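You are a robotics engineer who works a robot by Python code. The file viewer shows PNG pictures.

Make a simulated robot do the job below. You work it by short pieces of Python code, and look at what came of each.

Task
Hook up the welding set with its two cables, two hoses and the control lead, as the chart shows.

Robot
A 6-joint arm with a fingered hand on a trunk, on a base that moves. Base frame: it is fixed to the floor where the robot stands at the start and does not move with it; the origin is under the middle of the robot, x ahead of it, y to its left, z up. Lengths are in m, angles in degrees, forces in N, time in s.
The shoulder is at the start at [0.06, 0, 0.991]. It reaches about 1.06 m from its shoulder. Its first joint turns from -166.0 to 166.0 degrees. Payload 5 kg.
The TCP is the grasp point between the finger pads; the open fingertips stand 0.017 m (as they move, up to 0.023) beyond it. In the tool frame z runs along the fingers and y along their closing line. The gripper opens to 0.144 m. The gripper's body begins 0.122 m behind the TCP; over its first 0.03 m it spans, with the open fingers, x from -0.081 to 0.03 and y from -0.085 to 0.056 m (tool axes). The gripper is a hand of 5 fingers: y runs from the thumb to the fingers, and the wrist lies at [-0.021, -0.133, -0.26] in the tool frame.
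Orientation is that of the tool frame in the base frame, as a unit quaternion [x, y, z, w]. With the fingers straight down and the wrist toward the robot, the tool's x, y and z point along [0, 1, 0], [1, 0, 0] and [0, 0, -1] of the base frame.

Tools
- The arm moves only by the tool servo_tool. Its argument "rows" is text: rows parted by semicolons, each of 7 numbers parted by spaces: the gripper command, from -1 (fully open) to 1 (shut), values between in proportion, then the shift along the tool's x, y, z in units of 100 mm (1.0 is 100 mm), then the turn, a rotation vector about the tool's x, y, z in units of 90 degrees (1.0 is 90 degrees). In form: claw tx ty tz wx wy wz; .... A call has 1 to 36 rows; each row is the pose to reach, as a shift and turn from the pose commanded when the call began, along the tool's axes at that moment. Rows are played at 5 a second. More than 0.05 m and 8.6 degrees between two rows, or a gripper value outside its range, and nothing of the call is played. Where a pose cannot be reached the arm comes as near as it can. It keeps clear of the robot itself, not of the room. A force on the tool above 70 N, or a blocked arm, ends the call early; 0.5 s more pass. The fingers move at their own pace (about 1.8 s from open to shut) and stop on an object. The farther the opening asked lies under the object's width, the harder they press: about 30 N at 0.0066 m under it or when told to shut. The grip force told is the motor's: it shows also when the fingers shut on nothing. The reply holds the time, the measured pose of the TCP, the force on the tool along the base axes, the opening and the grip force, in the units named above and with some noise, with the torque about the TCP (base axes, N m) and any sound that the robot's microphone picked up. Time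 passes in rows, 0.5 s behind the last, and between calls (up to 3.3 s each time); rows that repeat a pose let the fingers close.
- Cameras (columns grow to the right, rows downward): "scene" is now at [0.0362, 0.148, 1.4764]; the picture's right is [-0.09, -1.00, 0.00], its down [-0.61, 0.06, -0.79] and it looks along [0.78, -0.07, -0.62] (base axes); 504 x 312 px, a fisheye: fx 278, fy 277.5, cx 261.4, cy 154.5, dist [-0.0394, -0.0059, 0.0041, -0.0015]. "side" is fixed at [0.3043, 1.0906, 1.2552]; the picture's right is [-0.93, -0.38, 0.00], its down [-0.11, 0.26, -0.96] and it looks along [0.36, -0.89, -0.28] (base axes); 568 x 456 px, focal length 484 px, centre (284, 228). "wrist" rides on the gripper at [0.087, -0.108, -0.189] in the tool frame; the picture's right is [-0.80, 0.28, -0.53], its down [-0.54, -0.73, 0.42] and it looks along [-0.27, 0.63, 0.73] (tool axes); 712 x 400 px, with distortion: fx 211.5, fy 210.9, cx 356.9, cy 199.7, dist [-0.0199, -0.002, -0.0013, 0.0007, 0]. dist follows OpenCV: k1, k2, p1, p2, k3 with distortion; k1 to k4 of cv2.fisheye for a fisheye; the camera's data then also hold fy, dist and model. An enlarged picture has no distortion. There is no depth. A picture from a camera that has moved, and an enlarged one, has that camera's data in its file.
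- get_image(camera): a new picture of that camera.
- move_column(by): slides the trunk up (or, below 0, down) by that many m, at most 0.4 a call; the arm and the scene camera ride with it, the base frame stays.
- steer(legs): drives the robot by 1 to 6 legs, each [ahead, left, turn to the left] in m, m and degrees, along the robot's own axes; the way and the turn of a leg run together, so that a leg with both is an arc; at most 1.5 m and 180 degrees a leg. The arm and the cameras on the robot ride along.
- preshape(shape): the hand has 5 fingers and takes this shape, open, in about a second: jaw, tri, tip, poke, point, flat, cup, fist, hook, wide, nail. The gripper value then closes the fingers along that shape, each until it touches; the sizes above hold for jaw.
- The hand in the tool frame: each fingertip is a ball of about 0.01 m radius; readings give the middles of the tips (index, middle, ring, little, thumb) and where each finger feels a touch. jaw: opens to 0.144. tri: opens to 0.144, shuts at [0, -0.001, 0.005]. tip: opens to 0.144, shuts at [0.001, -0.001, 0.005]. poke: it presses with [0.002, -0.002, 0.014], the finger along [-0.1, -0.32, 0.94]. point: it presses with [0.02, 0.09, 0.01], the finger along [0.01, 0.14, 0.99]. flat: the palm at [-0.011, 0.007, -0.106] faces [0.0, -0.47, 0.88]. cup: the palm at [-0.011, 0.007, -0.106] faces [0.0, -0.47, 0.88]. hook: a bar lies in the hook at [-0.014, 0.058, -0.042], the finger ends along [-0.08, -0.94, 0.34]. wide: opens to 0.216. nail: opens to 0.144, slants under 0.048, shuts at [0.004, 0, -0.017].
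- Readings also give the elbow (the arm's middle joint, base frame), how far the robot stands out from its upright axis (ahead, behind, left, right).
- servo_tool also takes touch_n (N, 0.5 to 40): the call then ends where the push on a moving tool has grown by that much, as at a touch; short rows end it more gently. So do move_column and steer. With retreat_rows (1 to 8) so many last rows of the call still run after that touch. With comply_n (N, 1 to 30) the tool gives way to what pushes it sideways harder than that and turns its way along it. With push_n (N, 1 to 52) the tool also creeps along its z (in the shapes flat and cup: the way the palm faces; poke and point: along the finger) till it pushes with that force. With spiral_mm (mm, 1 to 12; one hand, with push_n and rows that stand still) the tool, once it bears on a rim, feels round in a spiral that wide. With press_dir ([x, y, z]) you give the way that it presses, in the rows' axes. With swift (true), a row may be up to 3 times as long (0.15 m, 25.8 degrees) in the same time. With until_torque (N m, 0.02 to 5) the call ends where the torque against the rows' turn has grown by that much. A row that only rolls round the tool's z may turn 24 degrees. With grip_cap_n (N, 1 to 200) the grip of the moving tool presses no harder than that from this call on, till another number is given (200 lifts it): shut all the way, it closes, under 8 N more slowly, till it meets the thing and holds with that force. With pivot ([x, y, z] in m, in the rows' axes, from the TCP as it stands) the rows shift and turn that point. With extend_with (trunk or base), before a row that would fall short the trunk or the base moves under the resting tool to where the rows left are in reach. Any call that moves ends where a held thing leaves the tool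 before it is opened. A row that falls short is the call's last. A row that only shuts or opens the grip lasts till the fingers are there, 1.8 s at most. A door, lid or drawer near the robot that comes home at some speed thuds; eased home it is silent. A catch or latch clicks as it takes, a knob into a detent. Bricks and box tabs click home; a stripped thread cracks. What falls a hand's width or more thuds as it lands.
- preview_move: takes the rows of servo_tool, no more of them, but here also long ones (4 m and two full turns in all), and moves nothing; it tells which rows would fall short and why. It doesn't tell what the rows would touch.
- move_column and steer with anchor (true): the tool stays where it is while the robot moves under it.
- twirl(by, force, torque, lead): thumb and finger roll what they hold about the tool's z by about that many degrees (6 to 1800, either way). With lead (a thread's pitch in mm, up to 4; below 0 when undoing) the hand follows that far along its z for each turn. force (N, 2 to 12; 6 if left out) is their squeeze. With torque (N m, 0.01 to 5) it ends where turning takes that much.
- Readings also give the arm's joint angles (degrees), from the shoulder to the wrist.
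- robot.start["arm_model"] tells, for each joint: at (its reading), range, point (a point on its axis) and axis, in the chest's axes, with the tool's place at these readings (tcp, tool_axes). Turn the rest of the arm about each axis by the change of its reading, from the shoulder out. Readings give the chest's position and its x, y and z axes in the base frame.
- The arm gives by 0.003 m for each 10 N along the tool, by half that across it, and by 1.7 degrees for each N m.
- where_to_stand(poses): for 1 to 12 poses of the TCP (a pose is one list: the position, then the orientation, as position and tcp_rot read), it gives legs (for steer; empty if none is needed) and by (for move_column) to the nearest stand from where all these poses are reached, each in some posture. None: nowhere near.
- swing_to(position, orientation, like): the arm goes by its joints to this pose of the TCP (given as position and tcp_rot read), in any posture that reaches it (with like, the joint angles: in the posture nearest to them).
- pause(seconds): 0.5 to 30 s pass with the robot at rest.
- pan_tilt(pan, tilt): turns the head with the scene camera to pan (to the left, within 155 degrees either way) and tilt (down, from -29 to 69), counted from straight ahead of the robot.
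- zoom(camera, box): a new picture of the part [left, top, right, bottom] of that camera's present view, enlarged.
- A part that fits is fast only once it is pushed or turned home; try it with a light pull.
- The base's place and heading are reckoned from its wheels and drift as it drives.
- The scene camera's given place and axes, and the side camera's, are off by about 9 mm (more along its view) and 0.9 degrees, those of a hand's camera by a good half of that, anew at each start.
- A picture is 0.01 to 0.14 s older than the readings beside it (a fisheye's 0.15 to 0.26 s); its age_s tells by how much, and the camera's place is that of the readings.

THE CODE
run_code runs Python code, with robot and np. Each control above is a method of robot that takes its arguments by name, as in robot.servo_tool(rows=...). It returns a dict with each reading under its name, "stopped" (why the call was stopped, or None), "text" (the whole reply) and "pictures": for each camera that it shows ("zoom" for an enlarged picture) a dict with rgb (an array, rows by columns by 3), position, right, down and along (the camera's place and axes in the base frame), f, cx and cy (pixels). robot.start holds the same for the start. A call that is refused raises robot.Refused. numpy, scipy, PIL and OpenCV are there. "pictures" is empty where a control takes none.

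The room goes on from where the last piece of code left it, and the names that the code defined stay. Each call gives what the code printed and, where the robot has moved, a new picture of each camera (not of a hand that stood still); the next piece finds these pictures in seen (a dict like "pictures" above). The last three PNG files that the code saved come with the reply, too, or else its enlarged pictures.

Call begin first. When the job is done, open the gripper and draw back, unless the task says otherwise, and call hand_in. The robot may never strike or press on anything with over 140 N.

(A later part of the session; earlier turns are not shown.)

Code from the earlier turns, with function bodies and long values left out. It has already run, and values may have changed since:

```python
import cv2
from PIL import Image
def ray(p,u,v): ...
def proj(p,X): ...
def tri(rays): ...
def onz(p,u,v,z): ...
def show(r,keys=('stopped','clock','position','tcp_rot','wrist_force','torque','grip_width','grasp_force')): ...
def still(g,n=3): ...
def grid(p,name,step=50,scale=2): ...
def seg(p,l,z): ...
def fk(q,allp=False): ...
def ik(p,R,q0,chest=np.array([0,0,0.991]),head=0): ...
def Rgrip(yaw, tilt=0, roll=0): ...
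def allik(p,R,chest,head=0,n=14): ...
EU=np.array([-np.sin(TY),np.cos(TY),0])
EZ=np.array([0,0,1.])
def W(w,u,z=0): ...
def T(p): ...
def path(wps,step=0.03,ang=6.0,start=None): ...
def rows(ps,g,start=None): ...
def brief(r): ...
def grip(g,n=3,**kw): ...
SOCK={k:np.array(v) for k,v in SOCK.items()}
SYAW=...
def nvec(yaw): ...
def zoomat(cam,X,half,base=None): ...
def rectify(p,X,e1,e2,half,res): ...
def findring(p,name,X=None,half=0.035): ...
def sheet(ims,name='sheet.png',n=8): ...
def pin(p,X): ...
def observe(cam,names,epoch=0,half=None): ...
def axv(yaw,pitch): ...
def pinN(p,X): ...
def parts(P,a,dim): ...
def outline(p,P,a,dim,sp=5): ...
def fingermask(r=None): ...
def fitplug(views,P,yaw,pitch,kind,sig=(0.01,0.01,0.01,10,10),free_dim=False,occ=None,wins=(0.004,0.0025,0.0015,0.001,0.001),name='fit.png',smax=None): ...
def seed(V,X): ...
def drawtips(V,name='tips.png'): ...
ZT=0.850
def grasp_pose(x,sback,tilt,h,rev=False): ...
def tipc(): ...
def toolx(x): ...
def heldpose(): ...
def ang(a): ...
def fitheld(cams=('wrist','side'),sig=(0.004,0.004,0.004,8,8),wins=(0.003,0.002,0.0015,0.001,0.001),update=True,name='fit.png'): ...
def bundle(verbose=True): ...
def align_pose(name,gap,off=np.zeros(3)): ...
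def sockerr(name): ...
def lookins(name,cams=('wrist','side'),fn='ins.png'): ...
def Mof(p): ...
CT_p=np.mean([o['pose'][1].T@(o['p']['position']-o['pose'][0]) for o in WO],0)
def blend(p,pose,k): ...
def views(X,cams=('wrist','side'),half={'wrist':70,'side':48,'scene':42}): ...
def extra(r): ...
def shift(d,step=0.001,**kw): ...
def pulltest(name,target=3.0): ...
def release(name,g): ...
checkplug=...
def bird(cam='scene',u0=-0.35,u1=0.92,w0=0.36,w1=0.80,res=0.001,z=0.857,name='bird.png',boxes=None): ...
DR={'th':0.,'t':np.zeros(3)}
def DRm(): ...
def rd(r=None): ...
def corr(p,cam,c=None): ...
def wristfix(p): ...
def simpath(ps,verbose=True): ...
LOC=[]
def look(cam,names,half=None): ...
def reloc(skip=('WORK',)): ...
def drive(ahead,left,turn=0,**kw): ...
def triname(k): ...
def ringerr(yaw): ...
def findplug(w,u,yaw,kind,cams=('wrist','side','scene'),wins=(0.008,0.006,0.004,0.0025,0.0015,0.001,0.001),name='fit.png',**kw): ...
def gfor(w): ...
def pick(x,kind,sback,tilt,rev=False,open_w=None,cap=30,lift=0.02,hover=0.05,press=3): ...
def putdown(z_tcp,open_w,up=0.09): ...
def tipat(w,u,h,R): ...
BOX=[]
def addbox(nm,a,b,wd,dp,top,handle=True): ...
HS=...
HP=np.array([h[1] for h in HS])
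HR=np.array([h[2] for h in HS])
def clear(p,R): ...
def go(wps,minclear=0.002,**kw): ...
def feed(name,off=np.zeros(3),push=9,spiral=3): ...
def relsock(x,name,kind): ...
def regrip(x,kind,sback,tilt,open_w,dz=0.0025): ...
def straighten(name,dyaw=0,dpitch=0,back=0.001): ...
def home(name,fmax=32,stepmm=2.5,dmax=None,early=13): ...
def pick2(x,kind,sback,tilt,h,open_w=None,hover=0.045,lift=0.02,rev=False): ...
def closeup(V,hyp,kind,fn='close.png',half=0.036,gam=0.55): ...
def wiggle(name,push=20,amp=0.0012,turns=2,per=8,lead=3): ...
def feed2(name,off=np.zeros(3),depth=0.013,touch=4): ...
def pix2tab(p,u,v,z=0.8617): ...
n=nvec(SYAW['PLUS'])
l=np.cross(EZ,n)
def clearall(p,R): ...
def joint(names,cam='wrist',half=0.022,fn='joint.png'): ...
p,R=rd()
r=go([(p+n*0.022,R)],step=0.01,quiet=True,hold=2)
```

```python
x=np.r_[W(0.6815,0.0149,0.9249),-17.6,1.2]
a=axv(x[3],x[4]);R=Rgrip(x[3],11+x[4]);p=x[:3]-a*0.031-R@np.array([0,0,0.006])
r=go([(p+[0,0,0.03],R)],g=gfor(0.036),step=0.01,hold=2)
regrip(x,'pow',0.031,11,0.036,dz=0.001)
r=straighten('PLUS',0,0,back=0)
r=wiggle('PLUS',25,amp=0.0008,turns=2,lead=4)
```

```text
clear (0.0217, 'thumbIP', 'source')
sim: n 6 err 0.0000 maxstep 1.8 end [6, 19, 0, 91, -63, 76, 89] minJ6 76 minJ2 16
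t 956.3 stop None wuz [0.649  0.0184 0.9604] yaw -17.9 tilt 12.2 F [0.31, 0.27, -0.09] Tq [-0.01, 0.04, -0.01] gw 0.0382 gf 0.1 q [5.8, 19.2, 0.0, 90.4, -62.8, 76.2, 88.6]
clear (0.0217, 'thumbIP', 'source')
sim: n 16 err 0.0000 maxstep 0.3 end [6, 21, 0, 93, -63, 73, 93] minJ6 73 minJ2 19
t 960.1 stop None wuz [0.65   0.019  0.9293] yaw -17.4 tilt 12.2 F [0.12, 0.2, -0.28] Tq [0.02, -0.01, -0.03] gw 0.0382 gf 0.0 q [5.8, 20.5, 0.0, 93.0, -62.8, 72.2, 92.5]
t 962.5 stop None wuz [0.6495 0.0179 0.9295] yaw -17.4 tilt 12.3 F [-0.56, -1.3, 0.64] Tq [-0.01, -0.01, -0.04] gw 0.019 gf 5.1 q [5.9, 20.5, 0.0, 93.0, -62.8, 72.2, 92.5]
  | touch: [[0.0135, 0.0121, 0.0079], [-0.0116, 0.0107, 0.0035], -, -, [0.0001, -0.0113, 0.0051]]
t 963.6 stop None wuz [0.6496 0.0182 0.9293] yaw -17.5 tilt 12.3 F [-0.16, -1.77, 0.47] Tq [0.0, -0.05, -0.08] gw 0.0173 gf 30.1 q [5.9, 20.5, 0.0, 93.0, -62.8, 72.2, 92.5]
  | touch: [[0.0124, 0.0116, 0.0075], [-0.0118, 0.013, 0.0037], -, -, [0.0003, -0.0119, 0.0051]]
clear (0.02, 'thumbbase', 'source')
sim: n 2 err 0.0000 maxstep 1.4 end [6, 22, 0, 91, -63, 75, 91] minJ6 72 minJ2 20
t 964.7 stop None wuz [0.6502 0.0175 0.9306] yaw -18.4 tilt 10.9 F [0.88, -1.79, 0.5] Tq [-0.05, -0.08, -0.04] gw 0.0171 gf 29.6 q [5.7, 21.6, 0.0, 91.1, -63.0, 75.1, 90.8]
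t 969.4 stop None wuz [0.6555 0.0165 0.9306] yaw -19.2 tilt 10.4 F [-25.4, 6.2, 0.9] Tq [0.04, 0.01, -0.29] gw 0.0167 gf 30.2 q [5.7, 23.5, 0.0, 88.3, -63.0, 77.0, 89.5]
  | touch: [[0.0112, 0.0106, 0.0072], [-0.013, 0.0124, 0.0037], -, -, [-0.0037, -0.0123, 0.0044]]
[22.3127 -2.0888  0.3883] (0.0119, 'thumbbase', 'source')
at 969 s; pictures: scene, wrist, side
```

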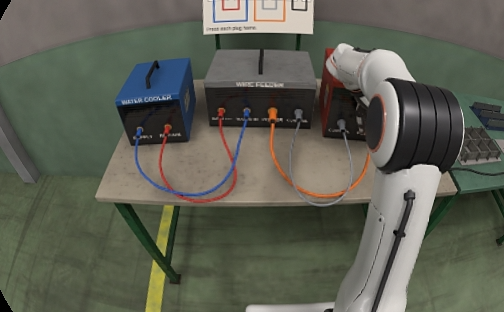

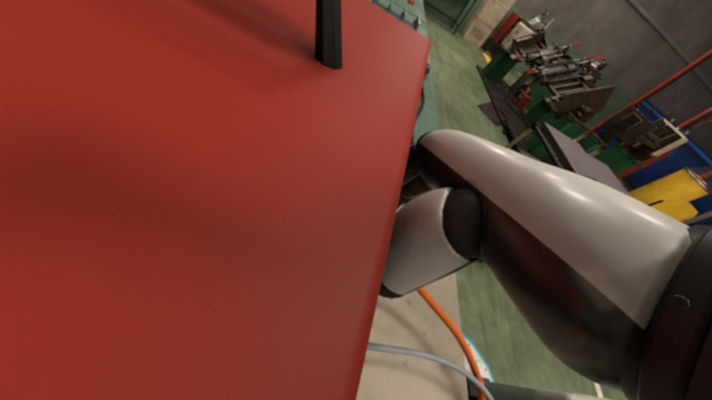

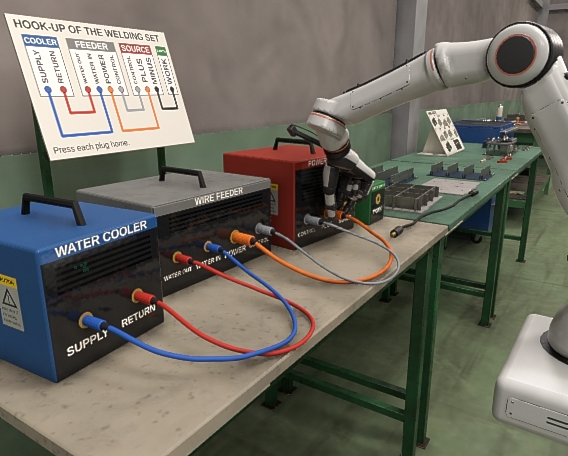

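```python
pulltest('PLUS',target=-1.0)
r=release('PLUS',gfor(0.036))
def edgeview(name,side=0.0,z=0.99,deg=0.6):
    n=nvec(SYAW[name]);R=Rgrip(SYAW[name],10);c=R@CT_p
    p=SOCK[name]+np.cross(EZ,n)*side;p[2]=z;p=p-n*(c@n+0.3*np.radians(deg));return p,R
r=go([edgeview('PLUS')],step=0.01,hold=2,quiet=True)
joint(['PLUS','SCTRL'])
```

```text
axial -14.7 depth 21.1 
  axial -8.1 depth 21.4 
  axial -3.3 depth 20.3 
  axial -3.1 depth 20.4 
  axial -0.4 depth 20.2 
t 977.6 stop None wuz [0.6529 0.0181 0.9296] yaw -18.4 tilt 10.8 F [-0.61, -0.45, 0.49] Tq [0.02, 0.03, -0.02] gw 0.037 gf 0.1 q [5.6, 22.3, 0.0, 90.1, -63.1, 75.4, 90.4]
clear (0.0242, 'thumbbase', 'source')
sim: n 8 err 0.0000 maxstep 1.1 end [6, 15, 0, 92, -63, 81, 84] minJ6 75 minJ2 15
t 979.6 stop None wuz [0.6225 0.0223 0.9896] yaw -18.4 tilt 10.9 F [0.4, 0.2, 0.3] Tq [0.01, 0.01, -0.01] gw 0.037 gf 0.0 q [5.6, 15.0, 0.0, 91.6, -63.3, 80.8, 84.4]
PLUS camera in front of panel by deg 1.4 dist 0.282
SCTRL camera in front of panel by deg 1.4 dist 0.261
at 980 s; pictures: scene, wrist, side, joint.png
```

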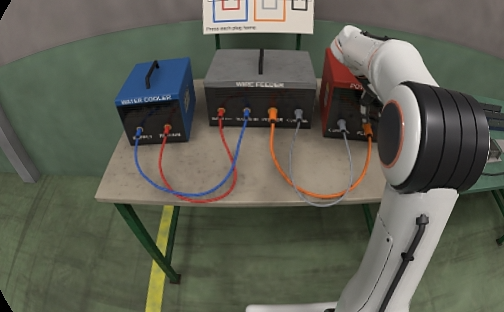

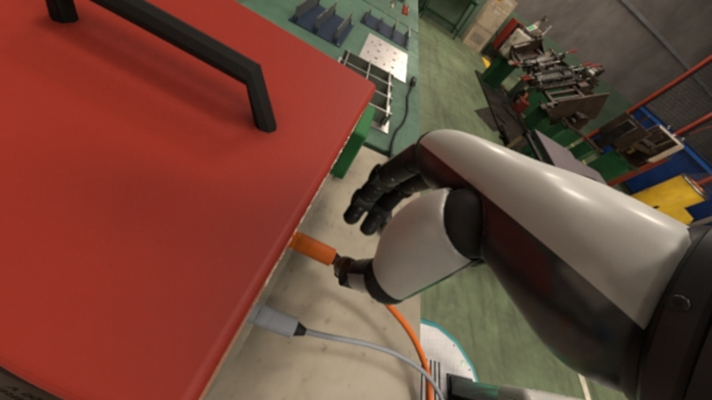

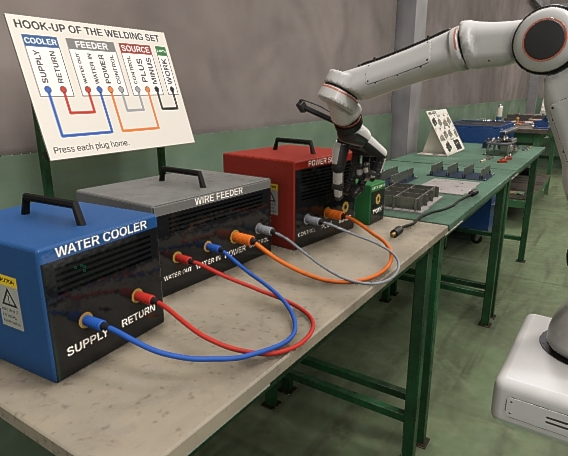

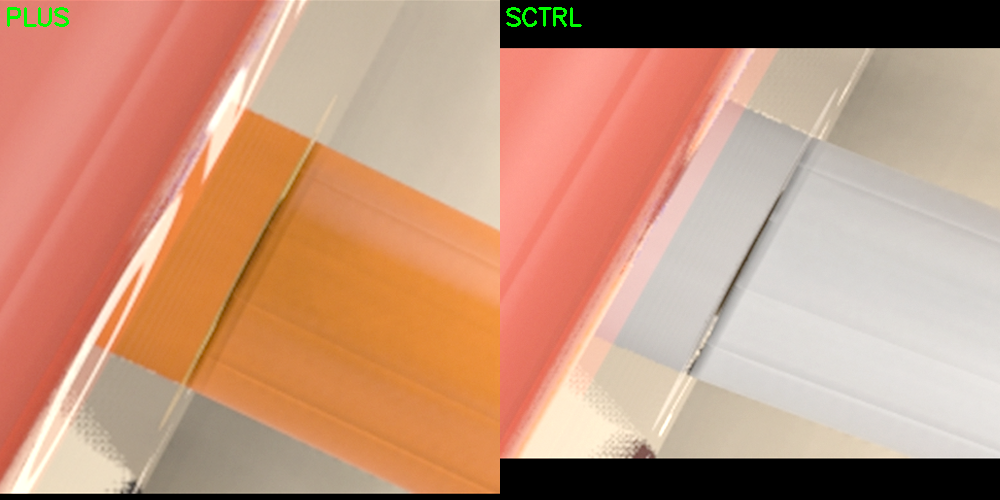

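```python
r=go([(W(0.54,-0.02,1.03),Rgrip(-5,10)),(W(0.52,-0.10,1.0),Rgrip(50,10)),(W(0.525,-0.15,0.95),Rgrip(85,12))])
xb=findplug(0.532,-0.098,85,'pow',cams=('wrist','side'),wins=(0.006,0.004,0.0025,0.0015,0.001,0.001))
pg,Rg=grasp_pose(xb,0.030,13,0.0125);print(clearall(pg,Rg))
n=nvec(SYAW['MINUS']);R2=Rgrip(SYAW['MINUS'],12);p2=SOCK['MINUS']-n*0.025-R2@np.array([0,0,0.007])
ps=path([(pg,Rg),(pg+[0,0,0.03],Rg),(W(0.545,-0.10,0.92),Rgrip(45,12)),(W(0.57,-0.07,0.93),Rgrip(5,12)),(p2-n*0.05,R2),(p2,R2)]);Q,e,d=simpath(ps);print(min(clear(*k) for k in ps))
```

```text
clear (0.0585, 'ixDIP', 'source')
sim: n 20 err 0.0000 maxstep 14.0 end [51, 25, 0, 84, 19, 78, -92] minJ6 40 minJ2 -5
t 984.8 stop None wuz [ 0.5244 -0.1526  0.9508] yaw 84.7 tilt 11.8 F [0.6, 0.6, 0.5] Tq [-0.02, -0.03, -0.01] gw 0.0373 gf 0.0 q [50.9, 24.7, 0.0, 83.8, 18.9, 77.3, -91.8]
fit wuz [ 0.5332 -0.0996  0.8624] yaw 81.5 pitch 0.8 dim  n [125, 43] inl 0.79
[]
sim: n 25 err 0.0000 maxstep 18.9 end [14, 23, 0, 89, -61, 68, 87] minJ6 26 minJ2 5
(0.0145, 'thumbIP', 'source')
at 985 s; pictures: scene, wrist, side, fit.png
```

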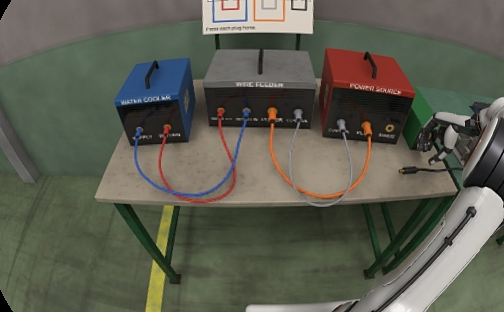

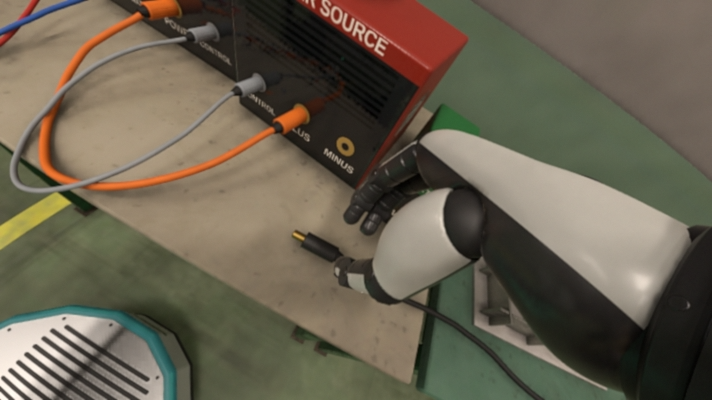

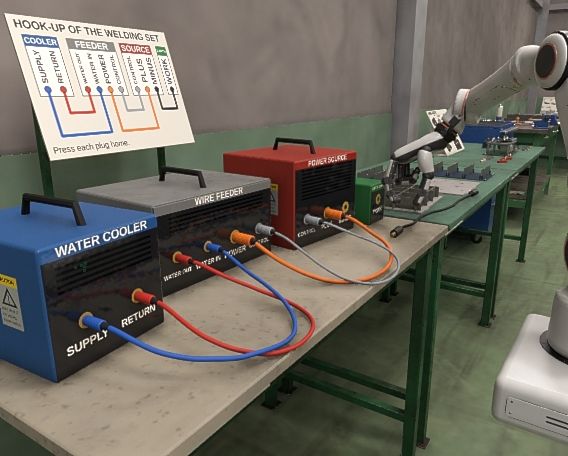

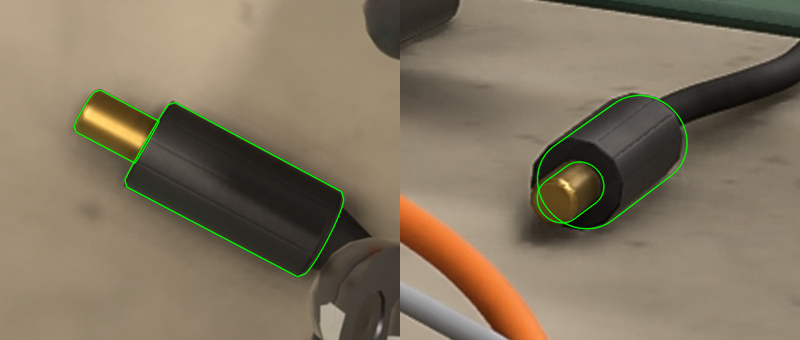

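```python
r=pick(xb,'pow',0.031,13,open_w=0.036,cap=200,lift=0.02)
xh=fitheld()
o1=bird('side',-0.9,0.2,name='bird.png')
```

```text
t 990.9 stop None wuz [ 0.5362 -0.132   0.8698] yaw 81.4 tilt 13.3 F [0.04, 0.41, 2.43] Tq [-0.07, -0.1, 0.0] gw 0.0368 gf 0.1 q [49.2, 27.3, 0.0, 92.4, 28.7, 64.7, -92.3]
  | touch: [-, [-0.0183, 0.0239, 0.0159], -, -, -]
t 993.3 stop None wuz [ 0.5361 -0.1321  0.8702] yaw 81.4 tilt 13.3 F [0.59, -0.08, 3.09] Tq [-0.09, -0.08, 0.03] gw 0.0202 gf 4.9 q [49.2, 27.2, 0.0, 92.4, 28.6, 64.7, -92.1]
  | touch: [[0.0118, 0.0109, 0.008], [-0.0149, 0.0131, 0.0114], -, -, [-0.0005, -0.0121, 0.0056]]
t 995.1 stop None wuz [ 0.5359 -0.1315  0.873 ] yaw 81.3 tilt 13.4 F [-0.14, 0.02, -0.86] Tq [-0.04, -0.02, 0.01] gw 0.0174 gf 30.4 q [49.2, 27.0, 0.0, 92.3, 28.2, 65.1, -91.7]
  | touch: [[0.012, 0.0113, 0.008], [-0.0138, 0.0108, 0.0058], -, -, [-0.0007, -0.0119, 0.007]]
clear (0.0503, 'palm', 'earth')
t 996.3 stop None wuz [ 0.5364 -0.1326  0.8944] yaw 81.3 tilt 13.4 F [0.1, 0.5, 0.2] Tq [0.07, -0.04, 0.0] gw 0.017 gf 29.9 q [49.2, 25.8, 0.0, 90.9, 26.3, 67.3, -90.3]
  | touch: [[0.0119, 0.0115, 0.0078], [-0.0124, 0.0109, 0.0052], -, -, [-0.0014, -0.0119, 0.0071]]
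fit wuz [ 0.5346 -0.0997  0.8868] yaw 78.5 pitch 1.0 dim  n [110, 25] inl 0.91
 in tool [30.3593  0.3944 14.9734] [0.9758 0.048  0.2132] change mm [ 0.4251  1.1625 -0.044 ] deg 2.9
at 996 s; pictures: scene, wrist, side, fit.png, bird.png
```

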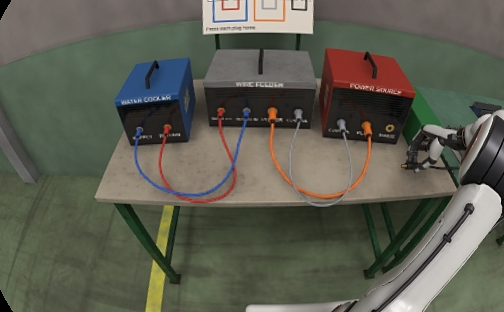

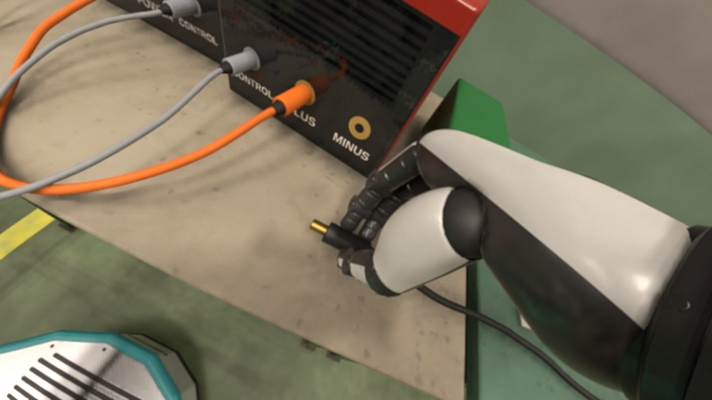

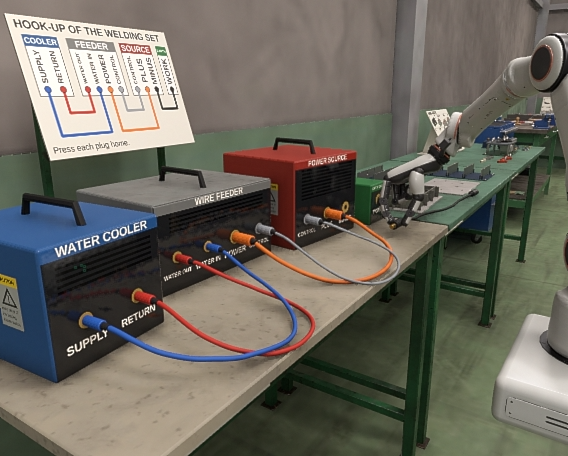

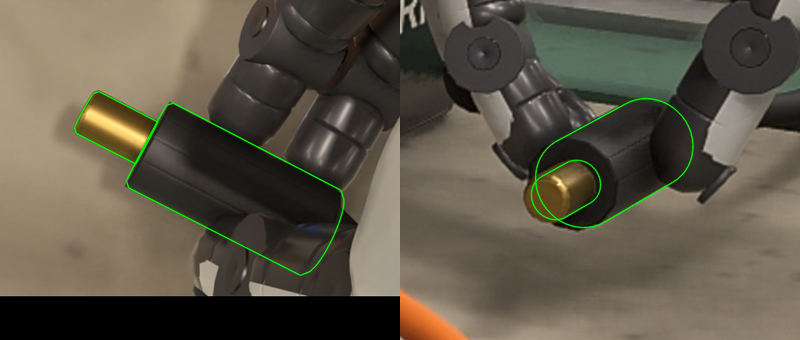

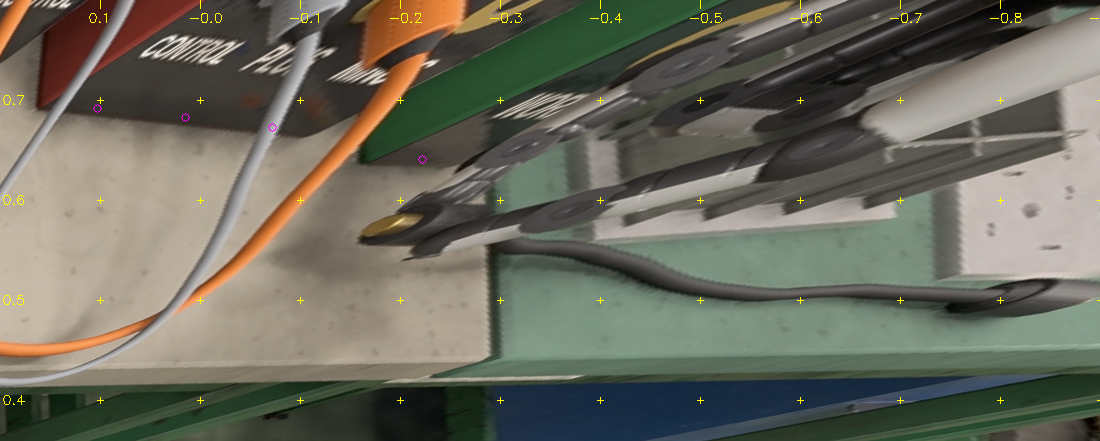

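```python
pa,Ra=align_pose('MINUS',0.025)
r=go([(W(0.565,-0.10,0.905),Rgrip(65,12)),(W(0.585,-0.075,0.92),Rgrip(25,12))],step=0.01,ang=3,hold=2)
o1=bird('side',-0.9,0.2,name='bird.png')
```

```text
clear (0.0425, 'ixPIP', 'source')
sim: n 20 err 0.0000 maxstep 9.3 end [29, 8, 0, 111, -20, 27, 31] minJ6 26 minJ2 8
t 1000.8 stop None wuz [ 0.5842 -0.0741  0.9198] yaw 25.1 tilt 11.9 F [0.12, -0.82, -0.85] Tq [-0.01, 0.0, 0.01] gw 0.0164 gf 29.3 q [28.9, 8.1, 0.0, 111.2, -20.2, 26.0, 31.6]
at 1001 s; pictures: scene, wrist, side, bird.png
```

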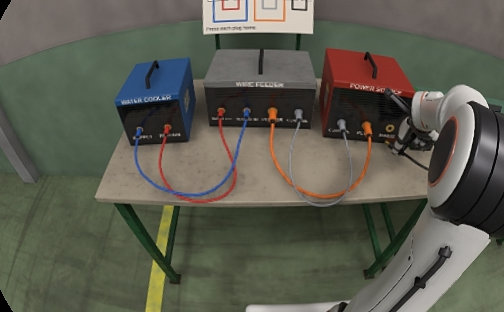

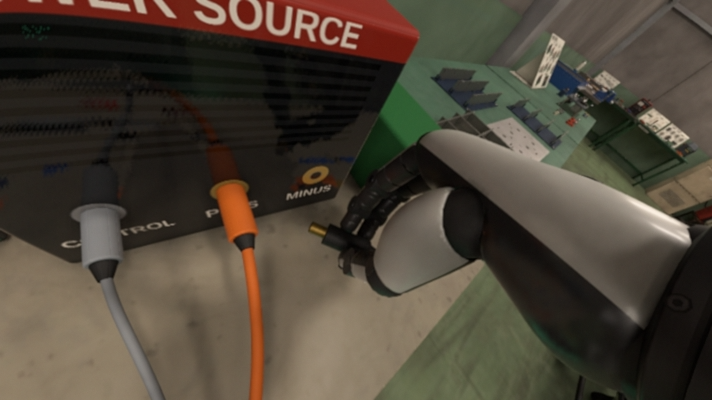

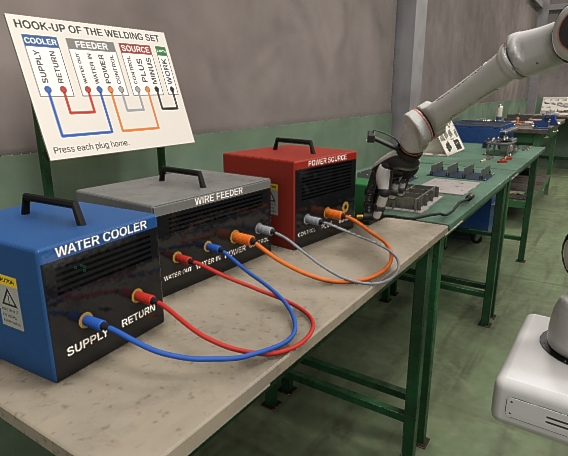

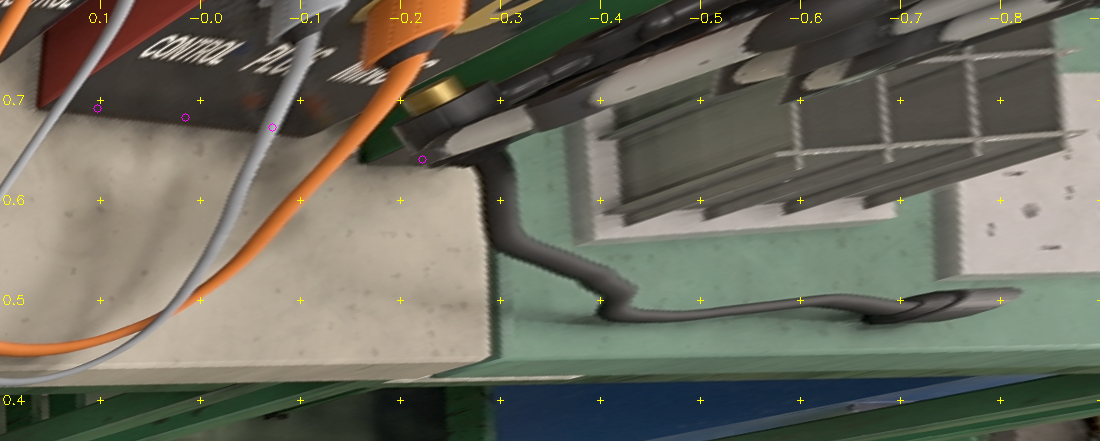

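```python
r=go([(W(0.595,-0.068,0.93),Rgrip(0,12)),(pa,Ra)],step=0.008,ang=3,hold=2);extra(r)
xh=fitheld(cams=('wrist','side'))
o1=bird('side',-0.9,0.2,name='bird.png')
```

```text
clear (0.0472, 'ixPIP', 'source')
sim: n 15 err 0.0000 maxstep 7.7 end [16, 15, 0, 101, -60, 62, 88] minJ6 26 minJ2 8
t 1004.5 stop None wuz [ 0.597  -0.0643  0.9328] yaw -15.9 tilt 12.1 F [-0.56, -0.02, -0.75] Tq [0.0, -0.06, 0.1] gw 0.0164 gf 30.1 q [15.9, 14.5, 0.0, 100.9, -60.0, 61.8, 88.0]
  | touch: [[0.0118, 0.0106, 0.0077], [-0.0111, 0.0107, 0.0051], -, -, [-0.0005, -0.0123, 0.0066]]
fit wuz [ 0.6304 -0.0653  0.9233] yaw -16.6 pitch -0.8 dim  n [99, 44] inl 0.84
 in tool [30.6294 -0.95   16.3159] [0.9747 0.0133 0.223 ] change mm [ 0.2701 -1.3444  1.3425] deg 2.1
at 1005 s; pictures: scene, wrist, side, fit.png, bird.png
```

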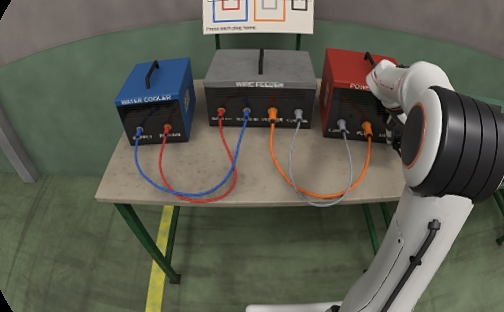

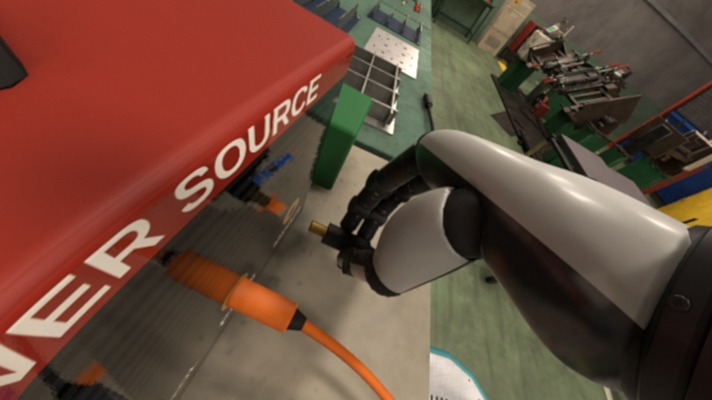

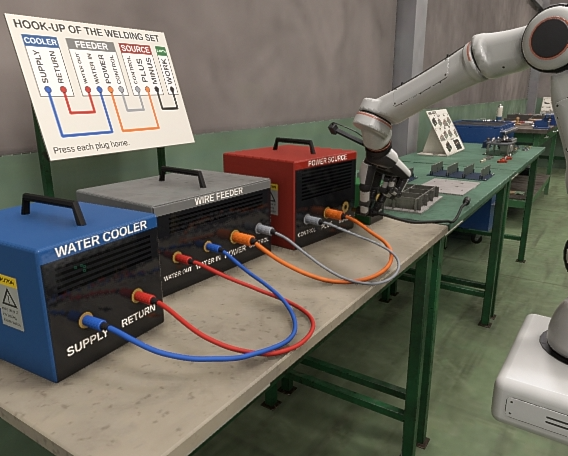

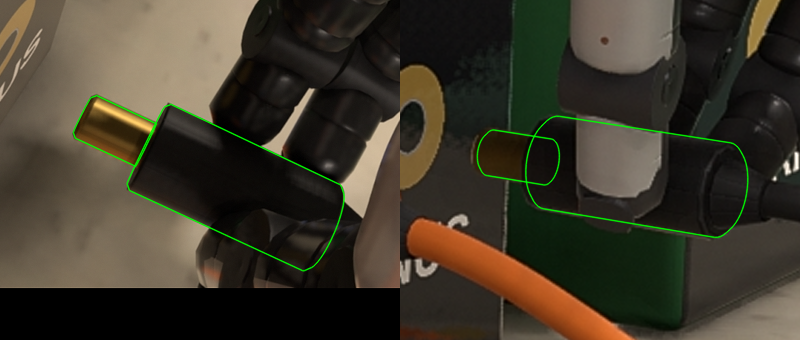

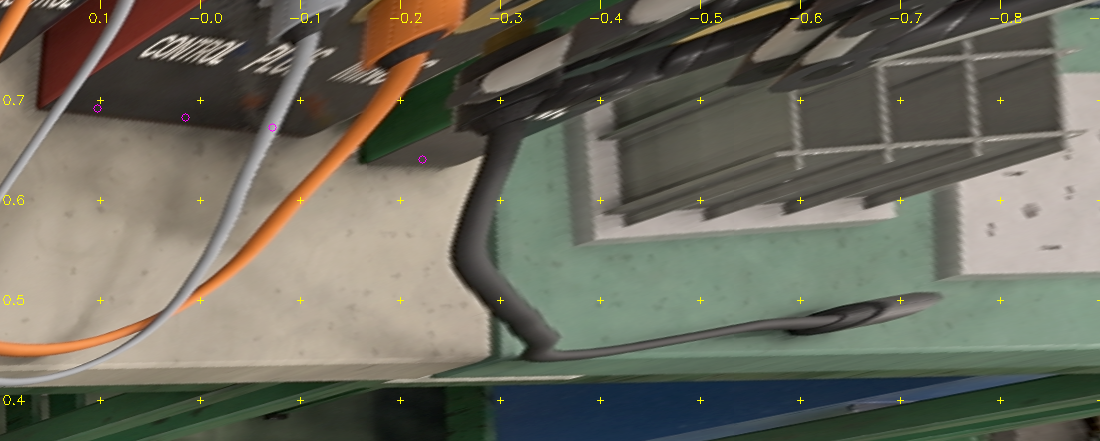

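```python
p,R=align_pose('MINUS',0.008);r=go([(p,R)],step=0.006,hold=2,touch_n=4,quiet=True)
xh=fitheld(cams=('wrist','side'),sig=(0.0015,0.0015,0.0015,2,2))
V=lookins('MINUS')
e=feed2('MINUS')
if e[0]>2.5:
    r=wiggle('MINUS',10,amp=0.0008,turns=1,lead=3)
```

```text
fit wuz [ 0.6494 -0.0704  0.925 ] yaw -17.9 pitch 2.1 dim  n [100, 42] inl 0.9
 in tool [30.6681 -0.7988 16.3327] [0.9813 0.0053 0.1925] change mm [0.0386 0.1512 0.0168] deg 1.8
tip vs socket (in,left,up) mm [-6.0947 -0.6667  0.752 ]
before [-3.2391  0.2549 -0.8047] clear (0.0347, 'cam', 'sourceH')
t 1010.4 stop stopped in row 12: the force on the tool changed by as much as was asked; the commanded pose now lies on the row's line, as far along as the tool got wuz [ 0.6273 -0.0678  0.9351] yaw -18.1 tilt 11.0 F [-1.6, 1.2, -0.7] Tq [-0.01, -0.06, 0.12] gw 0.0164 gf 29.9 q [14.7, 20.4, 0.0, 92.3, -61.1, 68.0, 86.0]
fed [ 4.8623  0.4772 -0.0327] [-1.6, 1.2, -0.7]
  | touch: [[0.0112, 0.0112, 0.0085], [-0.0114, 0.0115, 0.0052], -, -, [-0.0004, -0.0123, 0.0075]]
t 1013.2 stop None wuz [ 0.6339 -0.0694  0.934 ] yaw -18.4 tilt 10.8 F [-7.1, 2.5, 1.0] Tq [0.0, -0.08, 0.13] gw 0.0172 gf 29.7 q [14.6, 21.7, 0.0, 90.6, -61.1, 68.8, 85.6]
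  | touch: [[0.011, 0.01, 0.008], [-0.0111, 0.0109, 0.0051], -, -, [-0.0008, -0.0121, 0.0069]]
[11.635  -0.6583 -1.2392] (0.0234, 'cam', 'sourceH')
at 1013 s; pictures: scene, wrist, side, fit.png, ins.png
```

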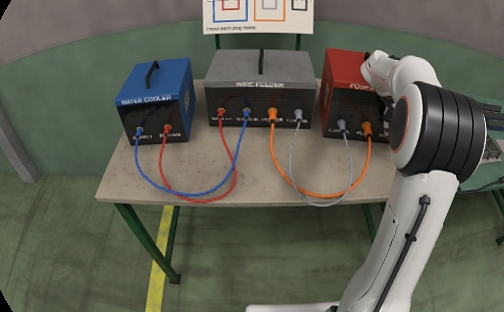

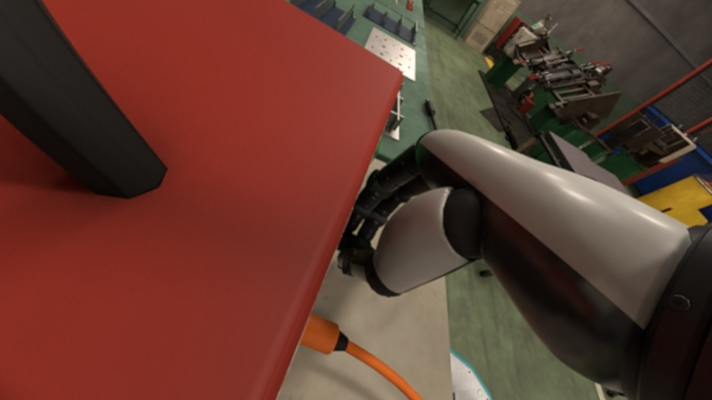

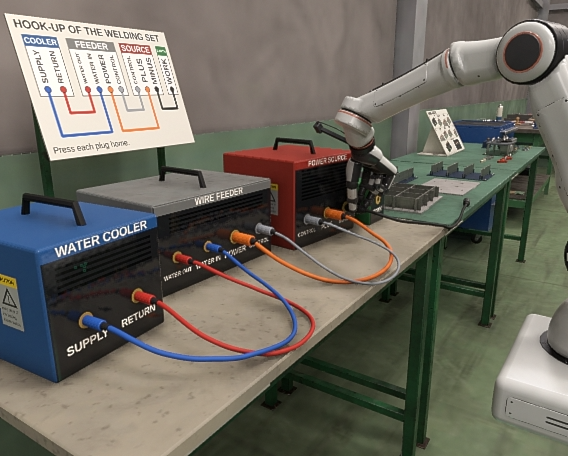

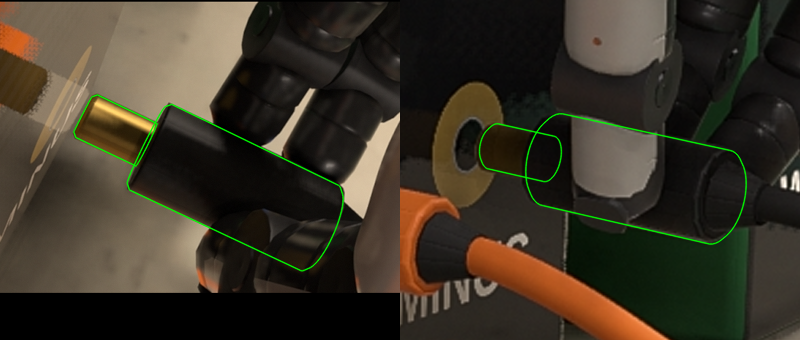

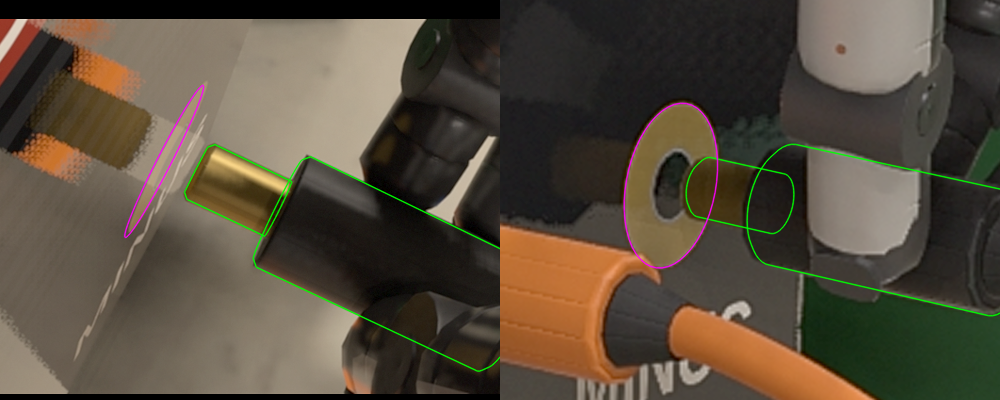

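```python
r=wiggle('MINUS',24,amp=0.001,turns=2,lead=2)
if 'snap' not in r['text']:
    print(r['wrist_force'])
```

```text
t 1017.4 stop None wuz [ 0.6445 -0.0719  0.9357] yaw -19.2 tilt 10.8 F [-21.7, 5.8, 2.4] Tq [0.03, 0.07, -0.19] gw 0.0158 gf 30.5 q [14.5, 23.9, 0.0, 87.3, -61.0, 70.5, 84.8]
  | touch: [[0.011, 0.0104, 0.0074], [-0.0143, 0.0112, 0.0057], -, -, [-0.006, -0.0119, 0.0064]]
  | heard: snap
[22.3761 -2.7314  0.3911] (0.0145, 'thumbbase', 'source')
at 1017 s; pictures: scene, wrist, side
```

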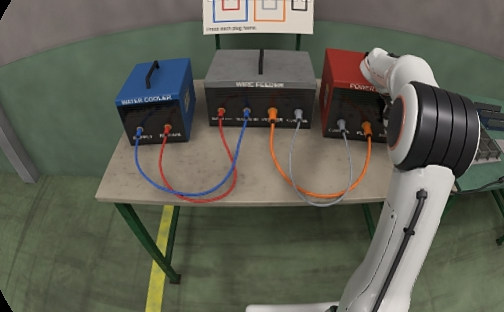

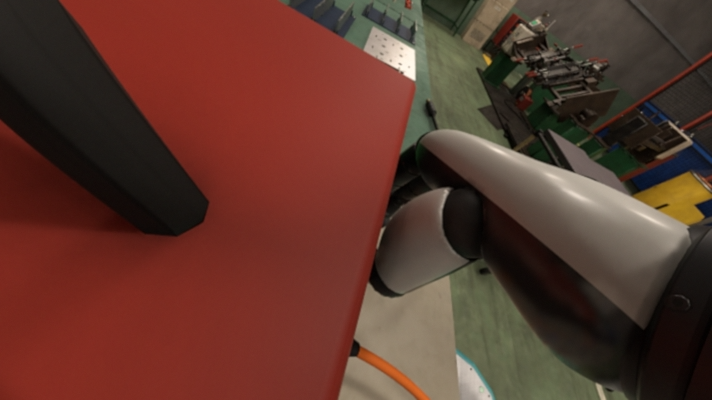

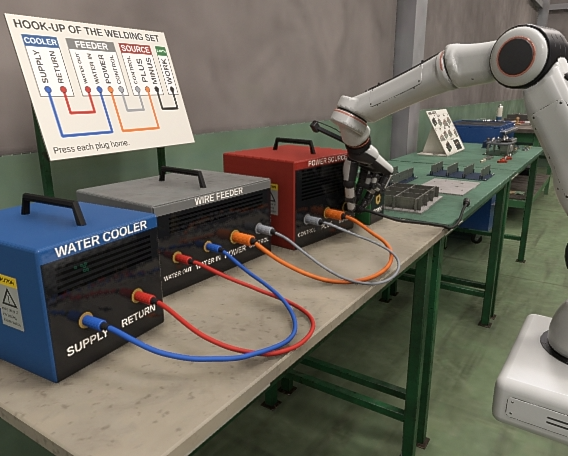

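```python
n=nvec(SYAW['MINUS']);l=np.cross(EZ,n)
r=shift(l*0.001,step=0.0005,hold=1,minclear=-0.01,quiet=True)
r=wiggle('MINUS',23,amp=0.0007,turns=1,lead=1)
pulltest('MINUS')
r=shift(n*0.0008,hold=2,quiet=True)
r=release('MINUS',gfor(0.036))
r=go([edgeview('MINUS',z=1.0)],step=0.01,hold=2,quiet=True)
joint(['MINUS','PLUS'])
o1=bird('side',-0.9,0.2,name='bird.png')
```

```text
t 1020.8 stop None wuz [ 0.6456 -0.0714  0.9352] yaw -19.2 tilt 10.9 F [-22.2, 4.7, 2.5] Tq [0.06, 0.06, -0.15] gw 0.0158 gf 30.3 q [14.4, 24.0, 0.0, 87.2, -61.1, 70.6, 84.8]
  | touch: [[0.0109, 0.0094, 0.0072], [-0.0138, 0.0115, 0.0058], -, -, [-0.0059, -0.0127, 0.006]]
[23.4632 -2.1707 -0.0766] (0.0135, 'thumbbase', 'source')
  axial -14.7 depth 23.5 
  axial -6.2 depth 21.3 
  axial -1.0 depth 21.7 
  axial 2.9 depth 21.3 
t 1029.1 stop None wuz [ 0.6434 -0.0689  0.9338] yaw -18.4 tilt 11.2 F [0.05, -0.67, 0.44] Tq [0.01, -0.04, -0.02] gw 0.0376 gf 0.0 q [14.5, 22.7, 0.0, 89.1, -61.0, 68.9, 85.7]
clear (0.0254, 'thumbIP', 'source')
sim: n 8 err 0.0000 maxstep 0.9 end [15, 16, 0, 90, -61, 74, 79] minJ6 69 minJ2 16
t 1031.1 stop None wuz [ 0.6137 -0.0654  0.9946] yaw -18.4 tilt 11.3 F [-0.1, 0.1, -0.3] Tq [-0.01, -0.01, 0.0] gw 0.0376 gf 0.0 q [14.9, 15.7, 0.0, 90.2, -60.5, 74.1, 79.1]
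MINUS camera in front of panel by deg 1.3 dist 0.290
PLUS camera in front of panel by deg 1.5 dist 0.271
at 1032 s; pictures: scene, wrist, side, joint.png, bird.png
```

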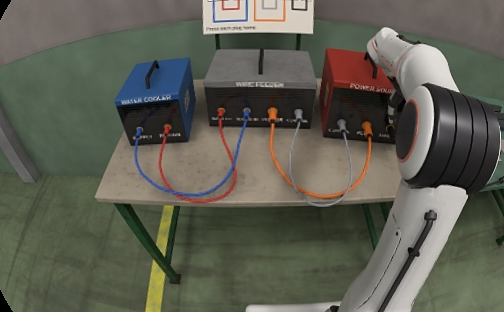

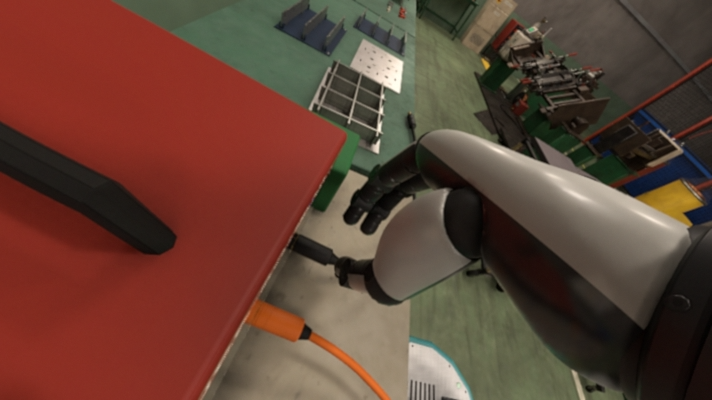

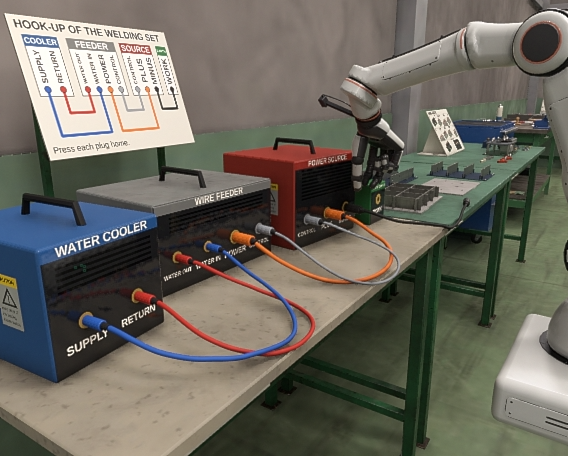

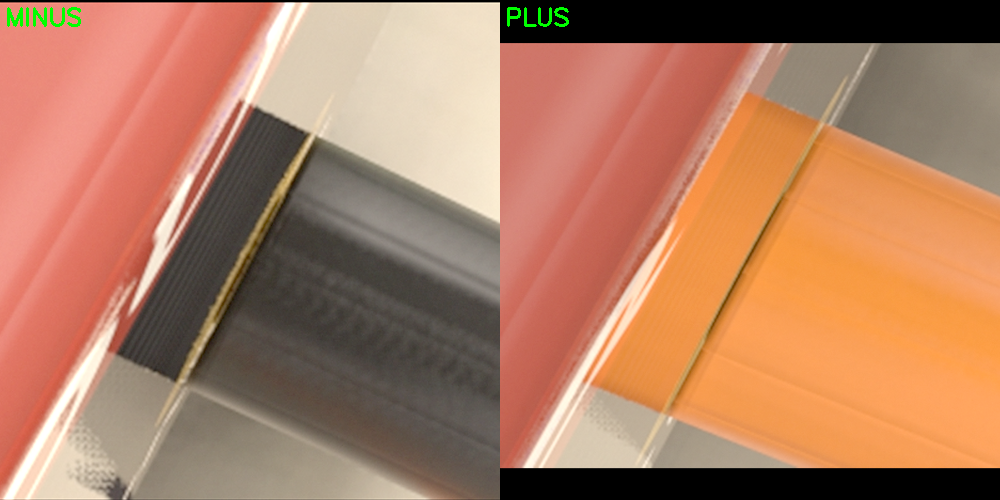

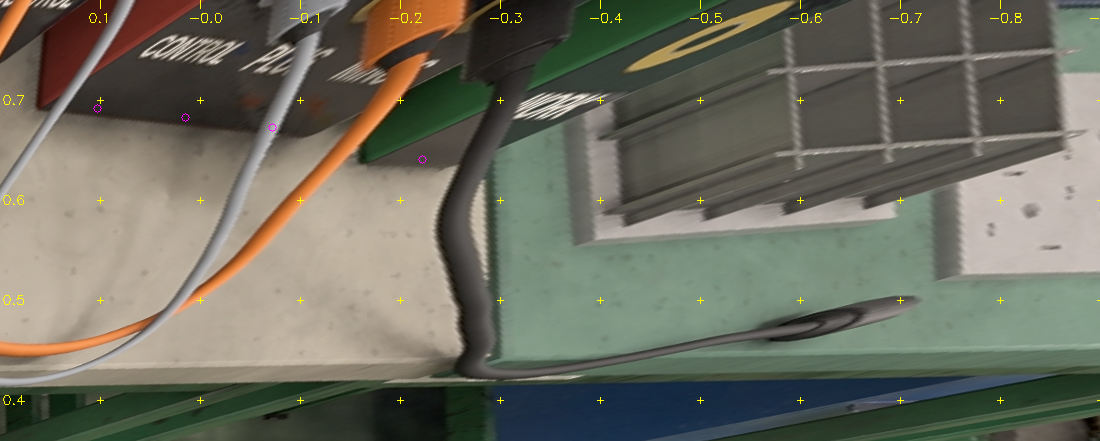

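```python
x0=np.r_[W(0.487,-0.66,ZT+0.0117),-88,0]
pg,Rg=grasp_pose(x0,0.030,11,0.0125)
n=nvec(SYAW['WORK']);R2=Rgrip(SYAW['WORK'],11);p2=SOCK['WORK']-n*0.025-R2@np.array([0,0,0.007]);print(clearall(p2,R2))
p,R=rd()
for du in (0.38,0.44,0.50):
    o=EU*du
    wps=[(W(0.50,0.0,1.03),Rgrip(-20,11)),(W(0.47,-0.45,1.0)+o,Rgrip(-60,11)),(pg+o+[0,0,0.08],Rg),(pg+o,Rg),(pg+o+[0,0,0.04],Rg),(W(0.48,-0.45,0.93)+o,Rgrip(-65,11)),(W(0.52,-0.28,0.93)+o,Rgrip(-30,11)),(p2+o-n*0.05,R2),(p2+o,R2)]
    ps=path(wps);print('base u',0.214-du);Q,e,d=simpath(ps);print(np.round(Q[np.argmin([np.linalg.norm(k[0]-pg-o) for k in ps])+1]).astype(int))
```

```text
[(0.0138, 'thumbIP', 'earth'), (0.0162, 'ixDIP', 'earth'), (0.0216, 'ixPIP', 'earth')]
base u -0.166
sim: n 42 err 0.0000 maxstep 7.1 end [-9, 15, 0, 100, -65, 81, 99] minJ6 77 minJ2 -4
[ 33  42   0  69 -68 109 107]
base u -0.226
sim: n 42 err 0.0000 maxstep 5.6 end [-15, 17, 0, 98, -66, 86, 101] minJ6 77 minJ2 -4
[ 29  37   0  78 -66 108 113]
base u -0.28600000000000003
sim: n 42 err 0.0000 maxstep 5.3 end [-21, 20, 0, 94, -66, 92, 102] minJ6 77 minJ2 -4
[ 24  32   0  85 -64 108 118]
at 1032 s; pictures: none, as the robot has not moved
```

```python
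r=go([(W(0.52,-0.03,1.05),Rgrip(-15,11)),(W(0.49,0.10,1.06),Rgrip(0,11))])
print(DR)
r=drive(0.0,-0.44)
```

```text
clear (0.0615, 'thumbIP', 'source')
sim: n 9 err 0.0000 maxstep 4.9 end [0, -15, 0, 115, -60, 78, 71] minJ6 76 minJ2 -15
t 1035.0 stop None wuz [0.4899 0.0988 1.0598] yaw -0.2 tilt 11.3 F [-0.2, 0.4, 0.4] Tq [-0.01, 0.02, -0.01] gw 0.0376 gf 0.1 q [0.1, -15.2, 0.0, 115.0, -59.3, 77.4, 70.8]
{'th': np.float64(-0.006750864558282334), 't': array([0.0063, 0.0083, 0.    ])}
t 1037.8 stop None wuz [ 0.4843 -0.3441  1.0603] yaw 0.1 tilt 11.3 F [0.2, 1.0, -0.2] Tq [-0.01, 0.03, 0.0] gw 0.0376 gf 0.1 q [0.1, -15.2, 0.0, 115.0, -59.3, 77.4, 70.8]
base wu [-0.0255 -0.2296  0.    ] -12.3
at 1038 s; pictures: scene, wrist, side
```

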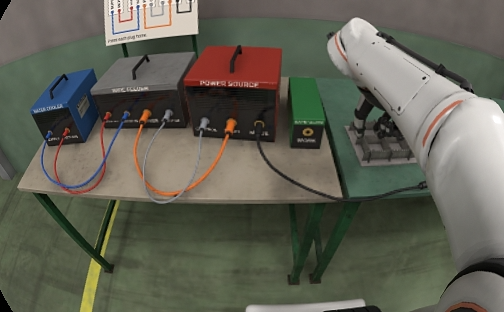

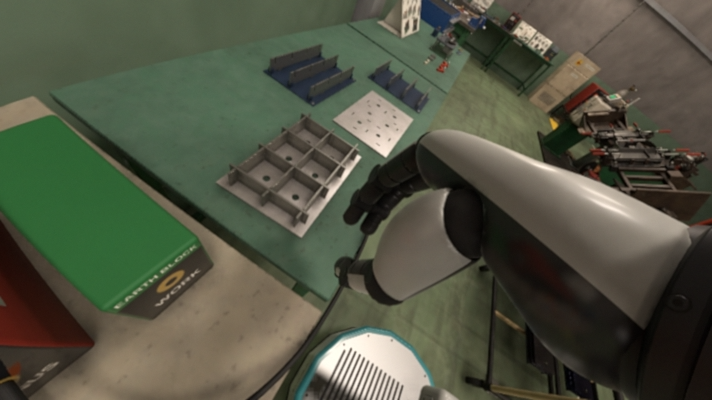

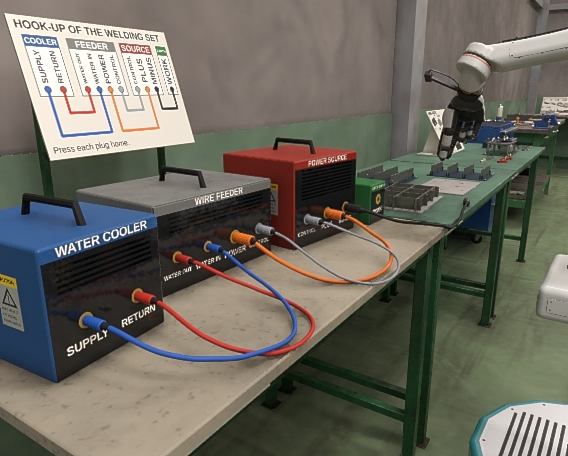

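```python
LOC.clear();ims=look('scene',['WORK'])
for P_,yw in (((0.50,-0.40,0.99),-14),((0.52,-0.29,0.96),-14),((0.50,-0.22,0.98),-14)):
    r=go([(W(*P_),Rgrip(yw,11))],hold=3,quiet=True);ims+=look('wrist',['WORK'])
Image.fromarray(np.hstack(ims)).save('rings.png')
print(len(LOC))
def tri_(L):
    A=np.zeros((3,3));b=np.zeros(3)
    for c,k,O,d in L:
        O=DRm()@O+DR['t'];d=DRm()@d;M=np.eye(3)-np.outer(d,d);wt=1 if c=='wrist' else 0.1;A+=wt*M;b+=wt*M@O
    return np.linalg.solve(A,b)
Xw=tri_(LOC);print(T(Xw),T(SOCK['WORK']),[np.round(np.linalg.norm(np.cross(Xw-(DRm()@l[2]+DR['t']),DRm()@l[3]))*1000,1) for l in LOC])
```

```text
2
[ 0.6351 -0.2207  0.9253] [ 0.6402 -0.2222  0.9247] [np.float64(1.8), np.float64(0.2)]
at 1042 s; pictures: scene, wrist, side, rings.png
```

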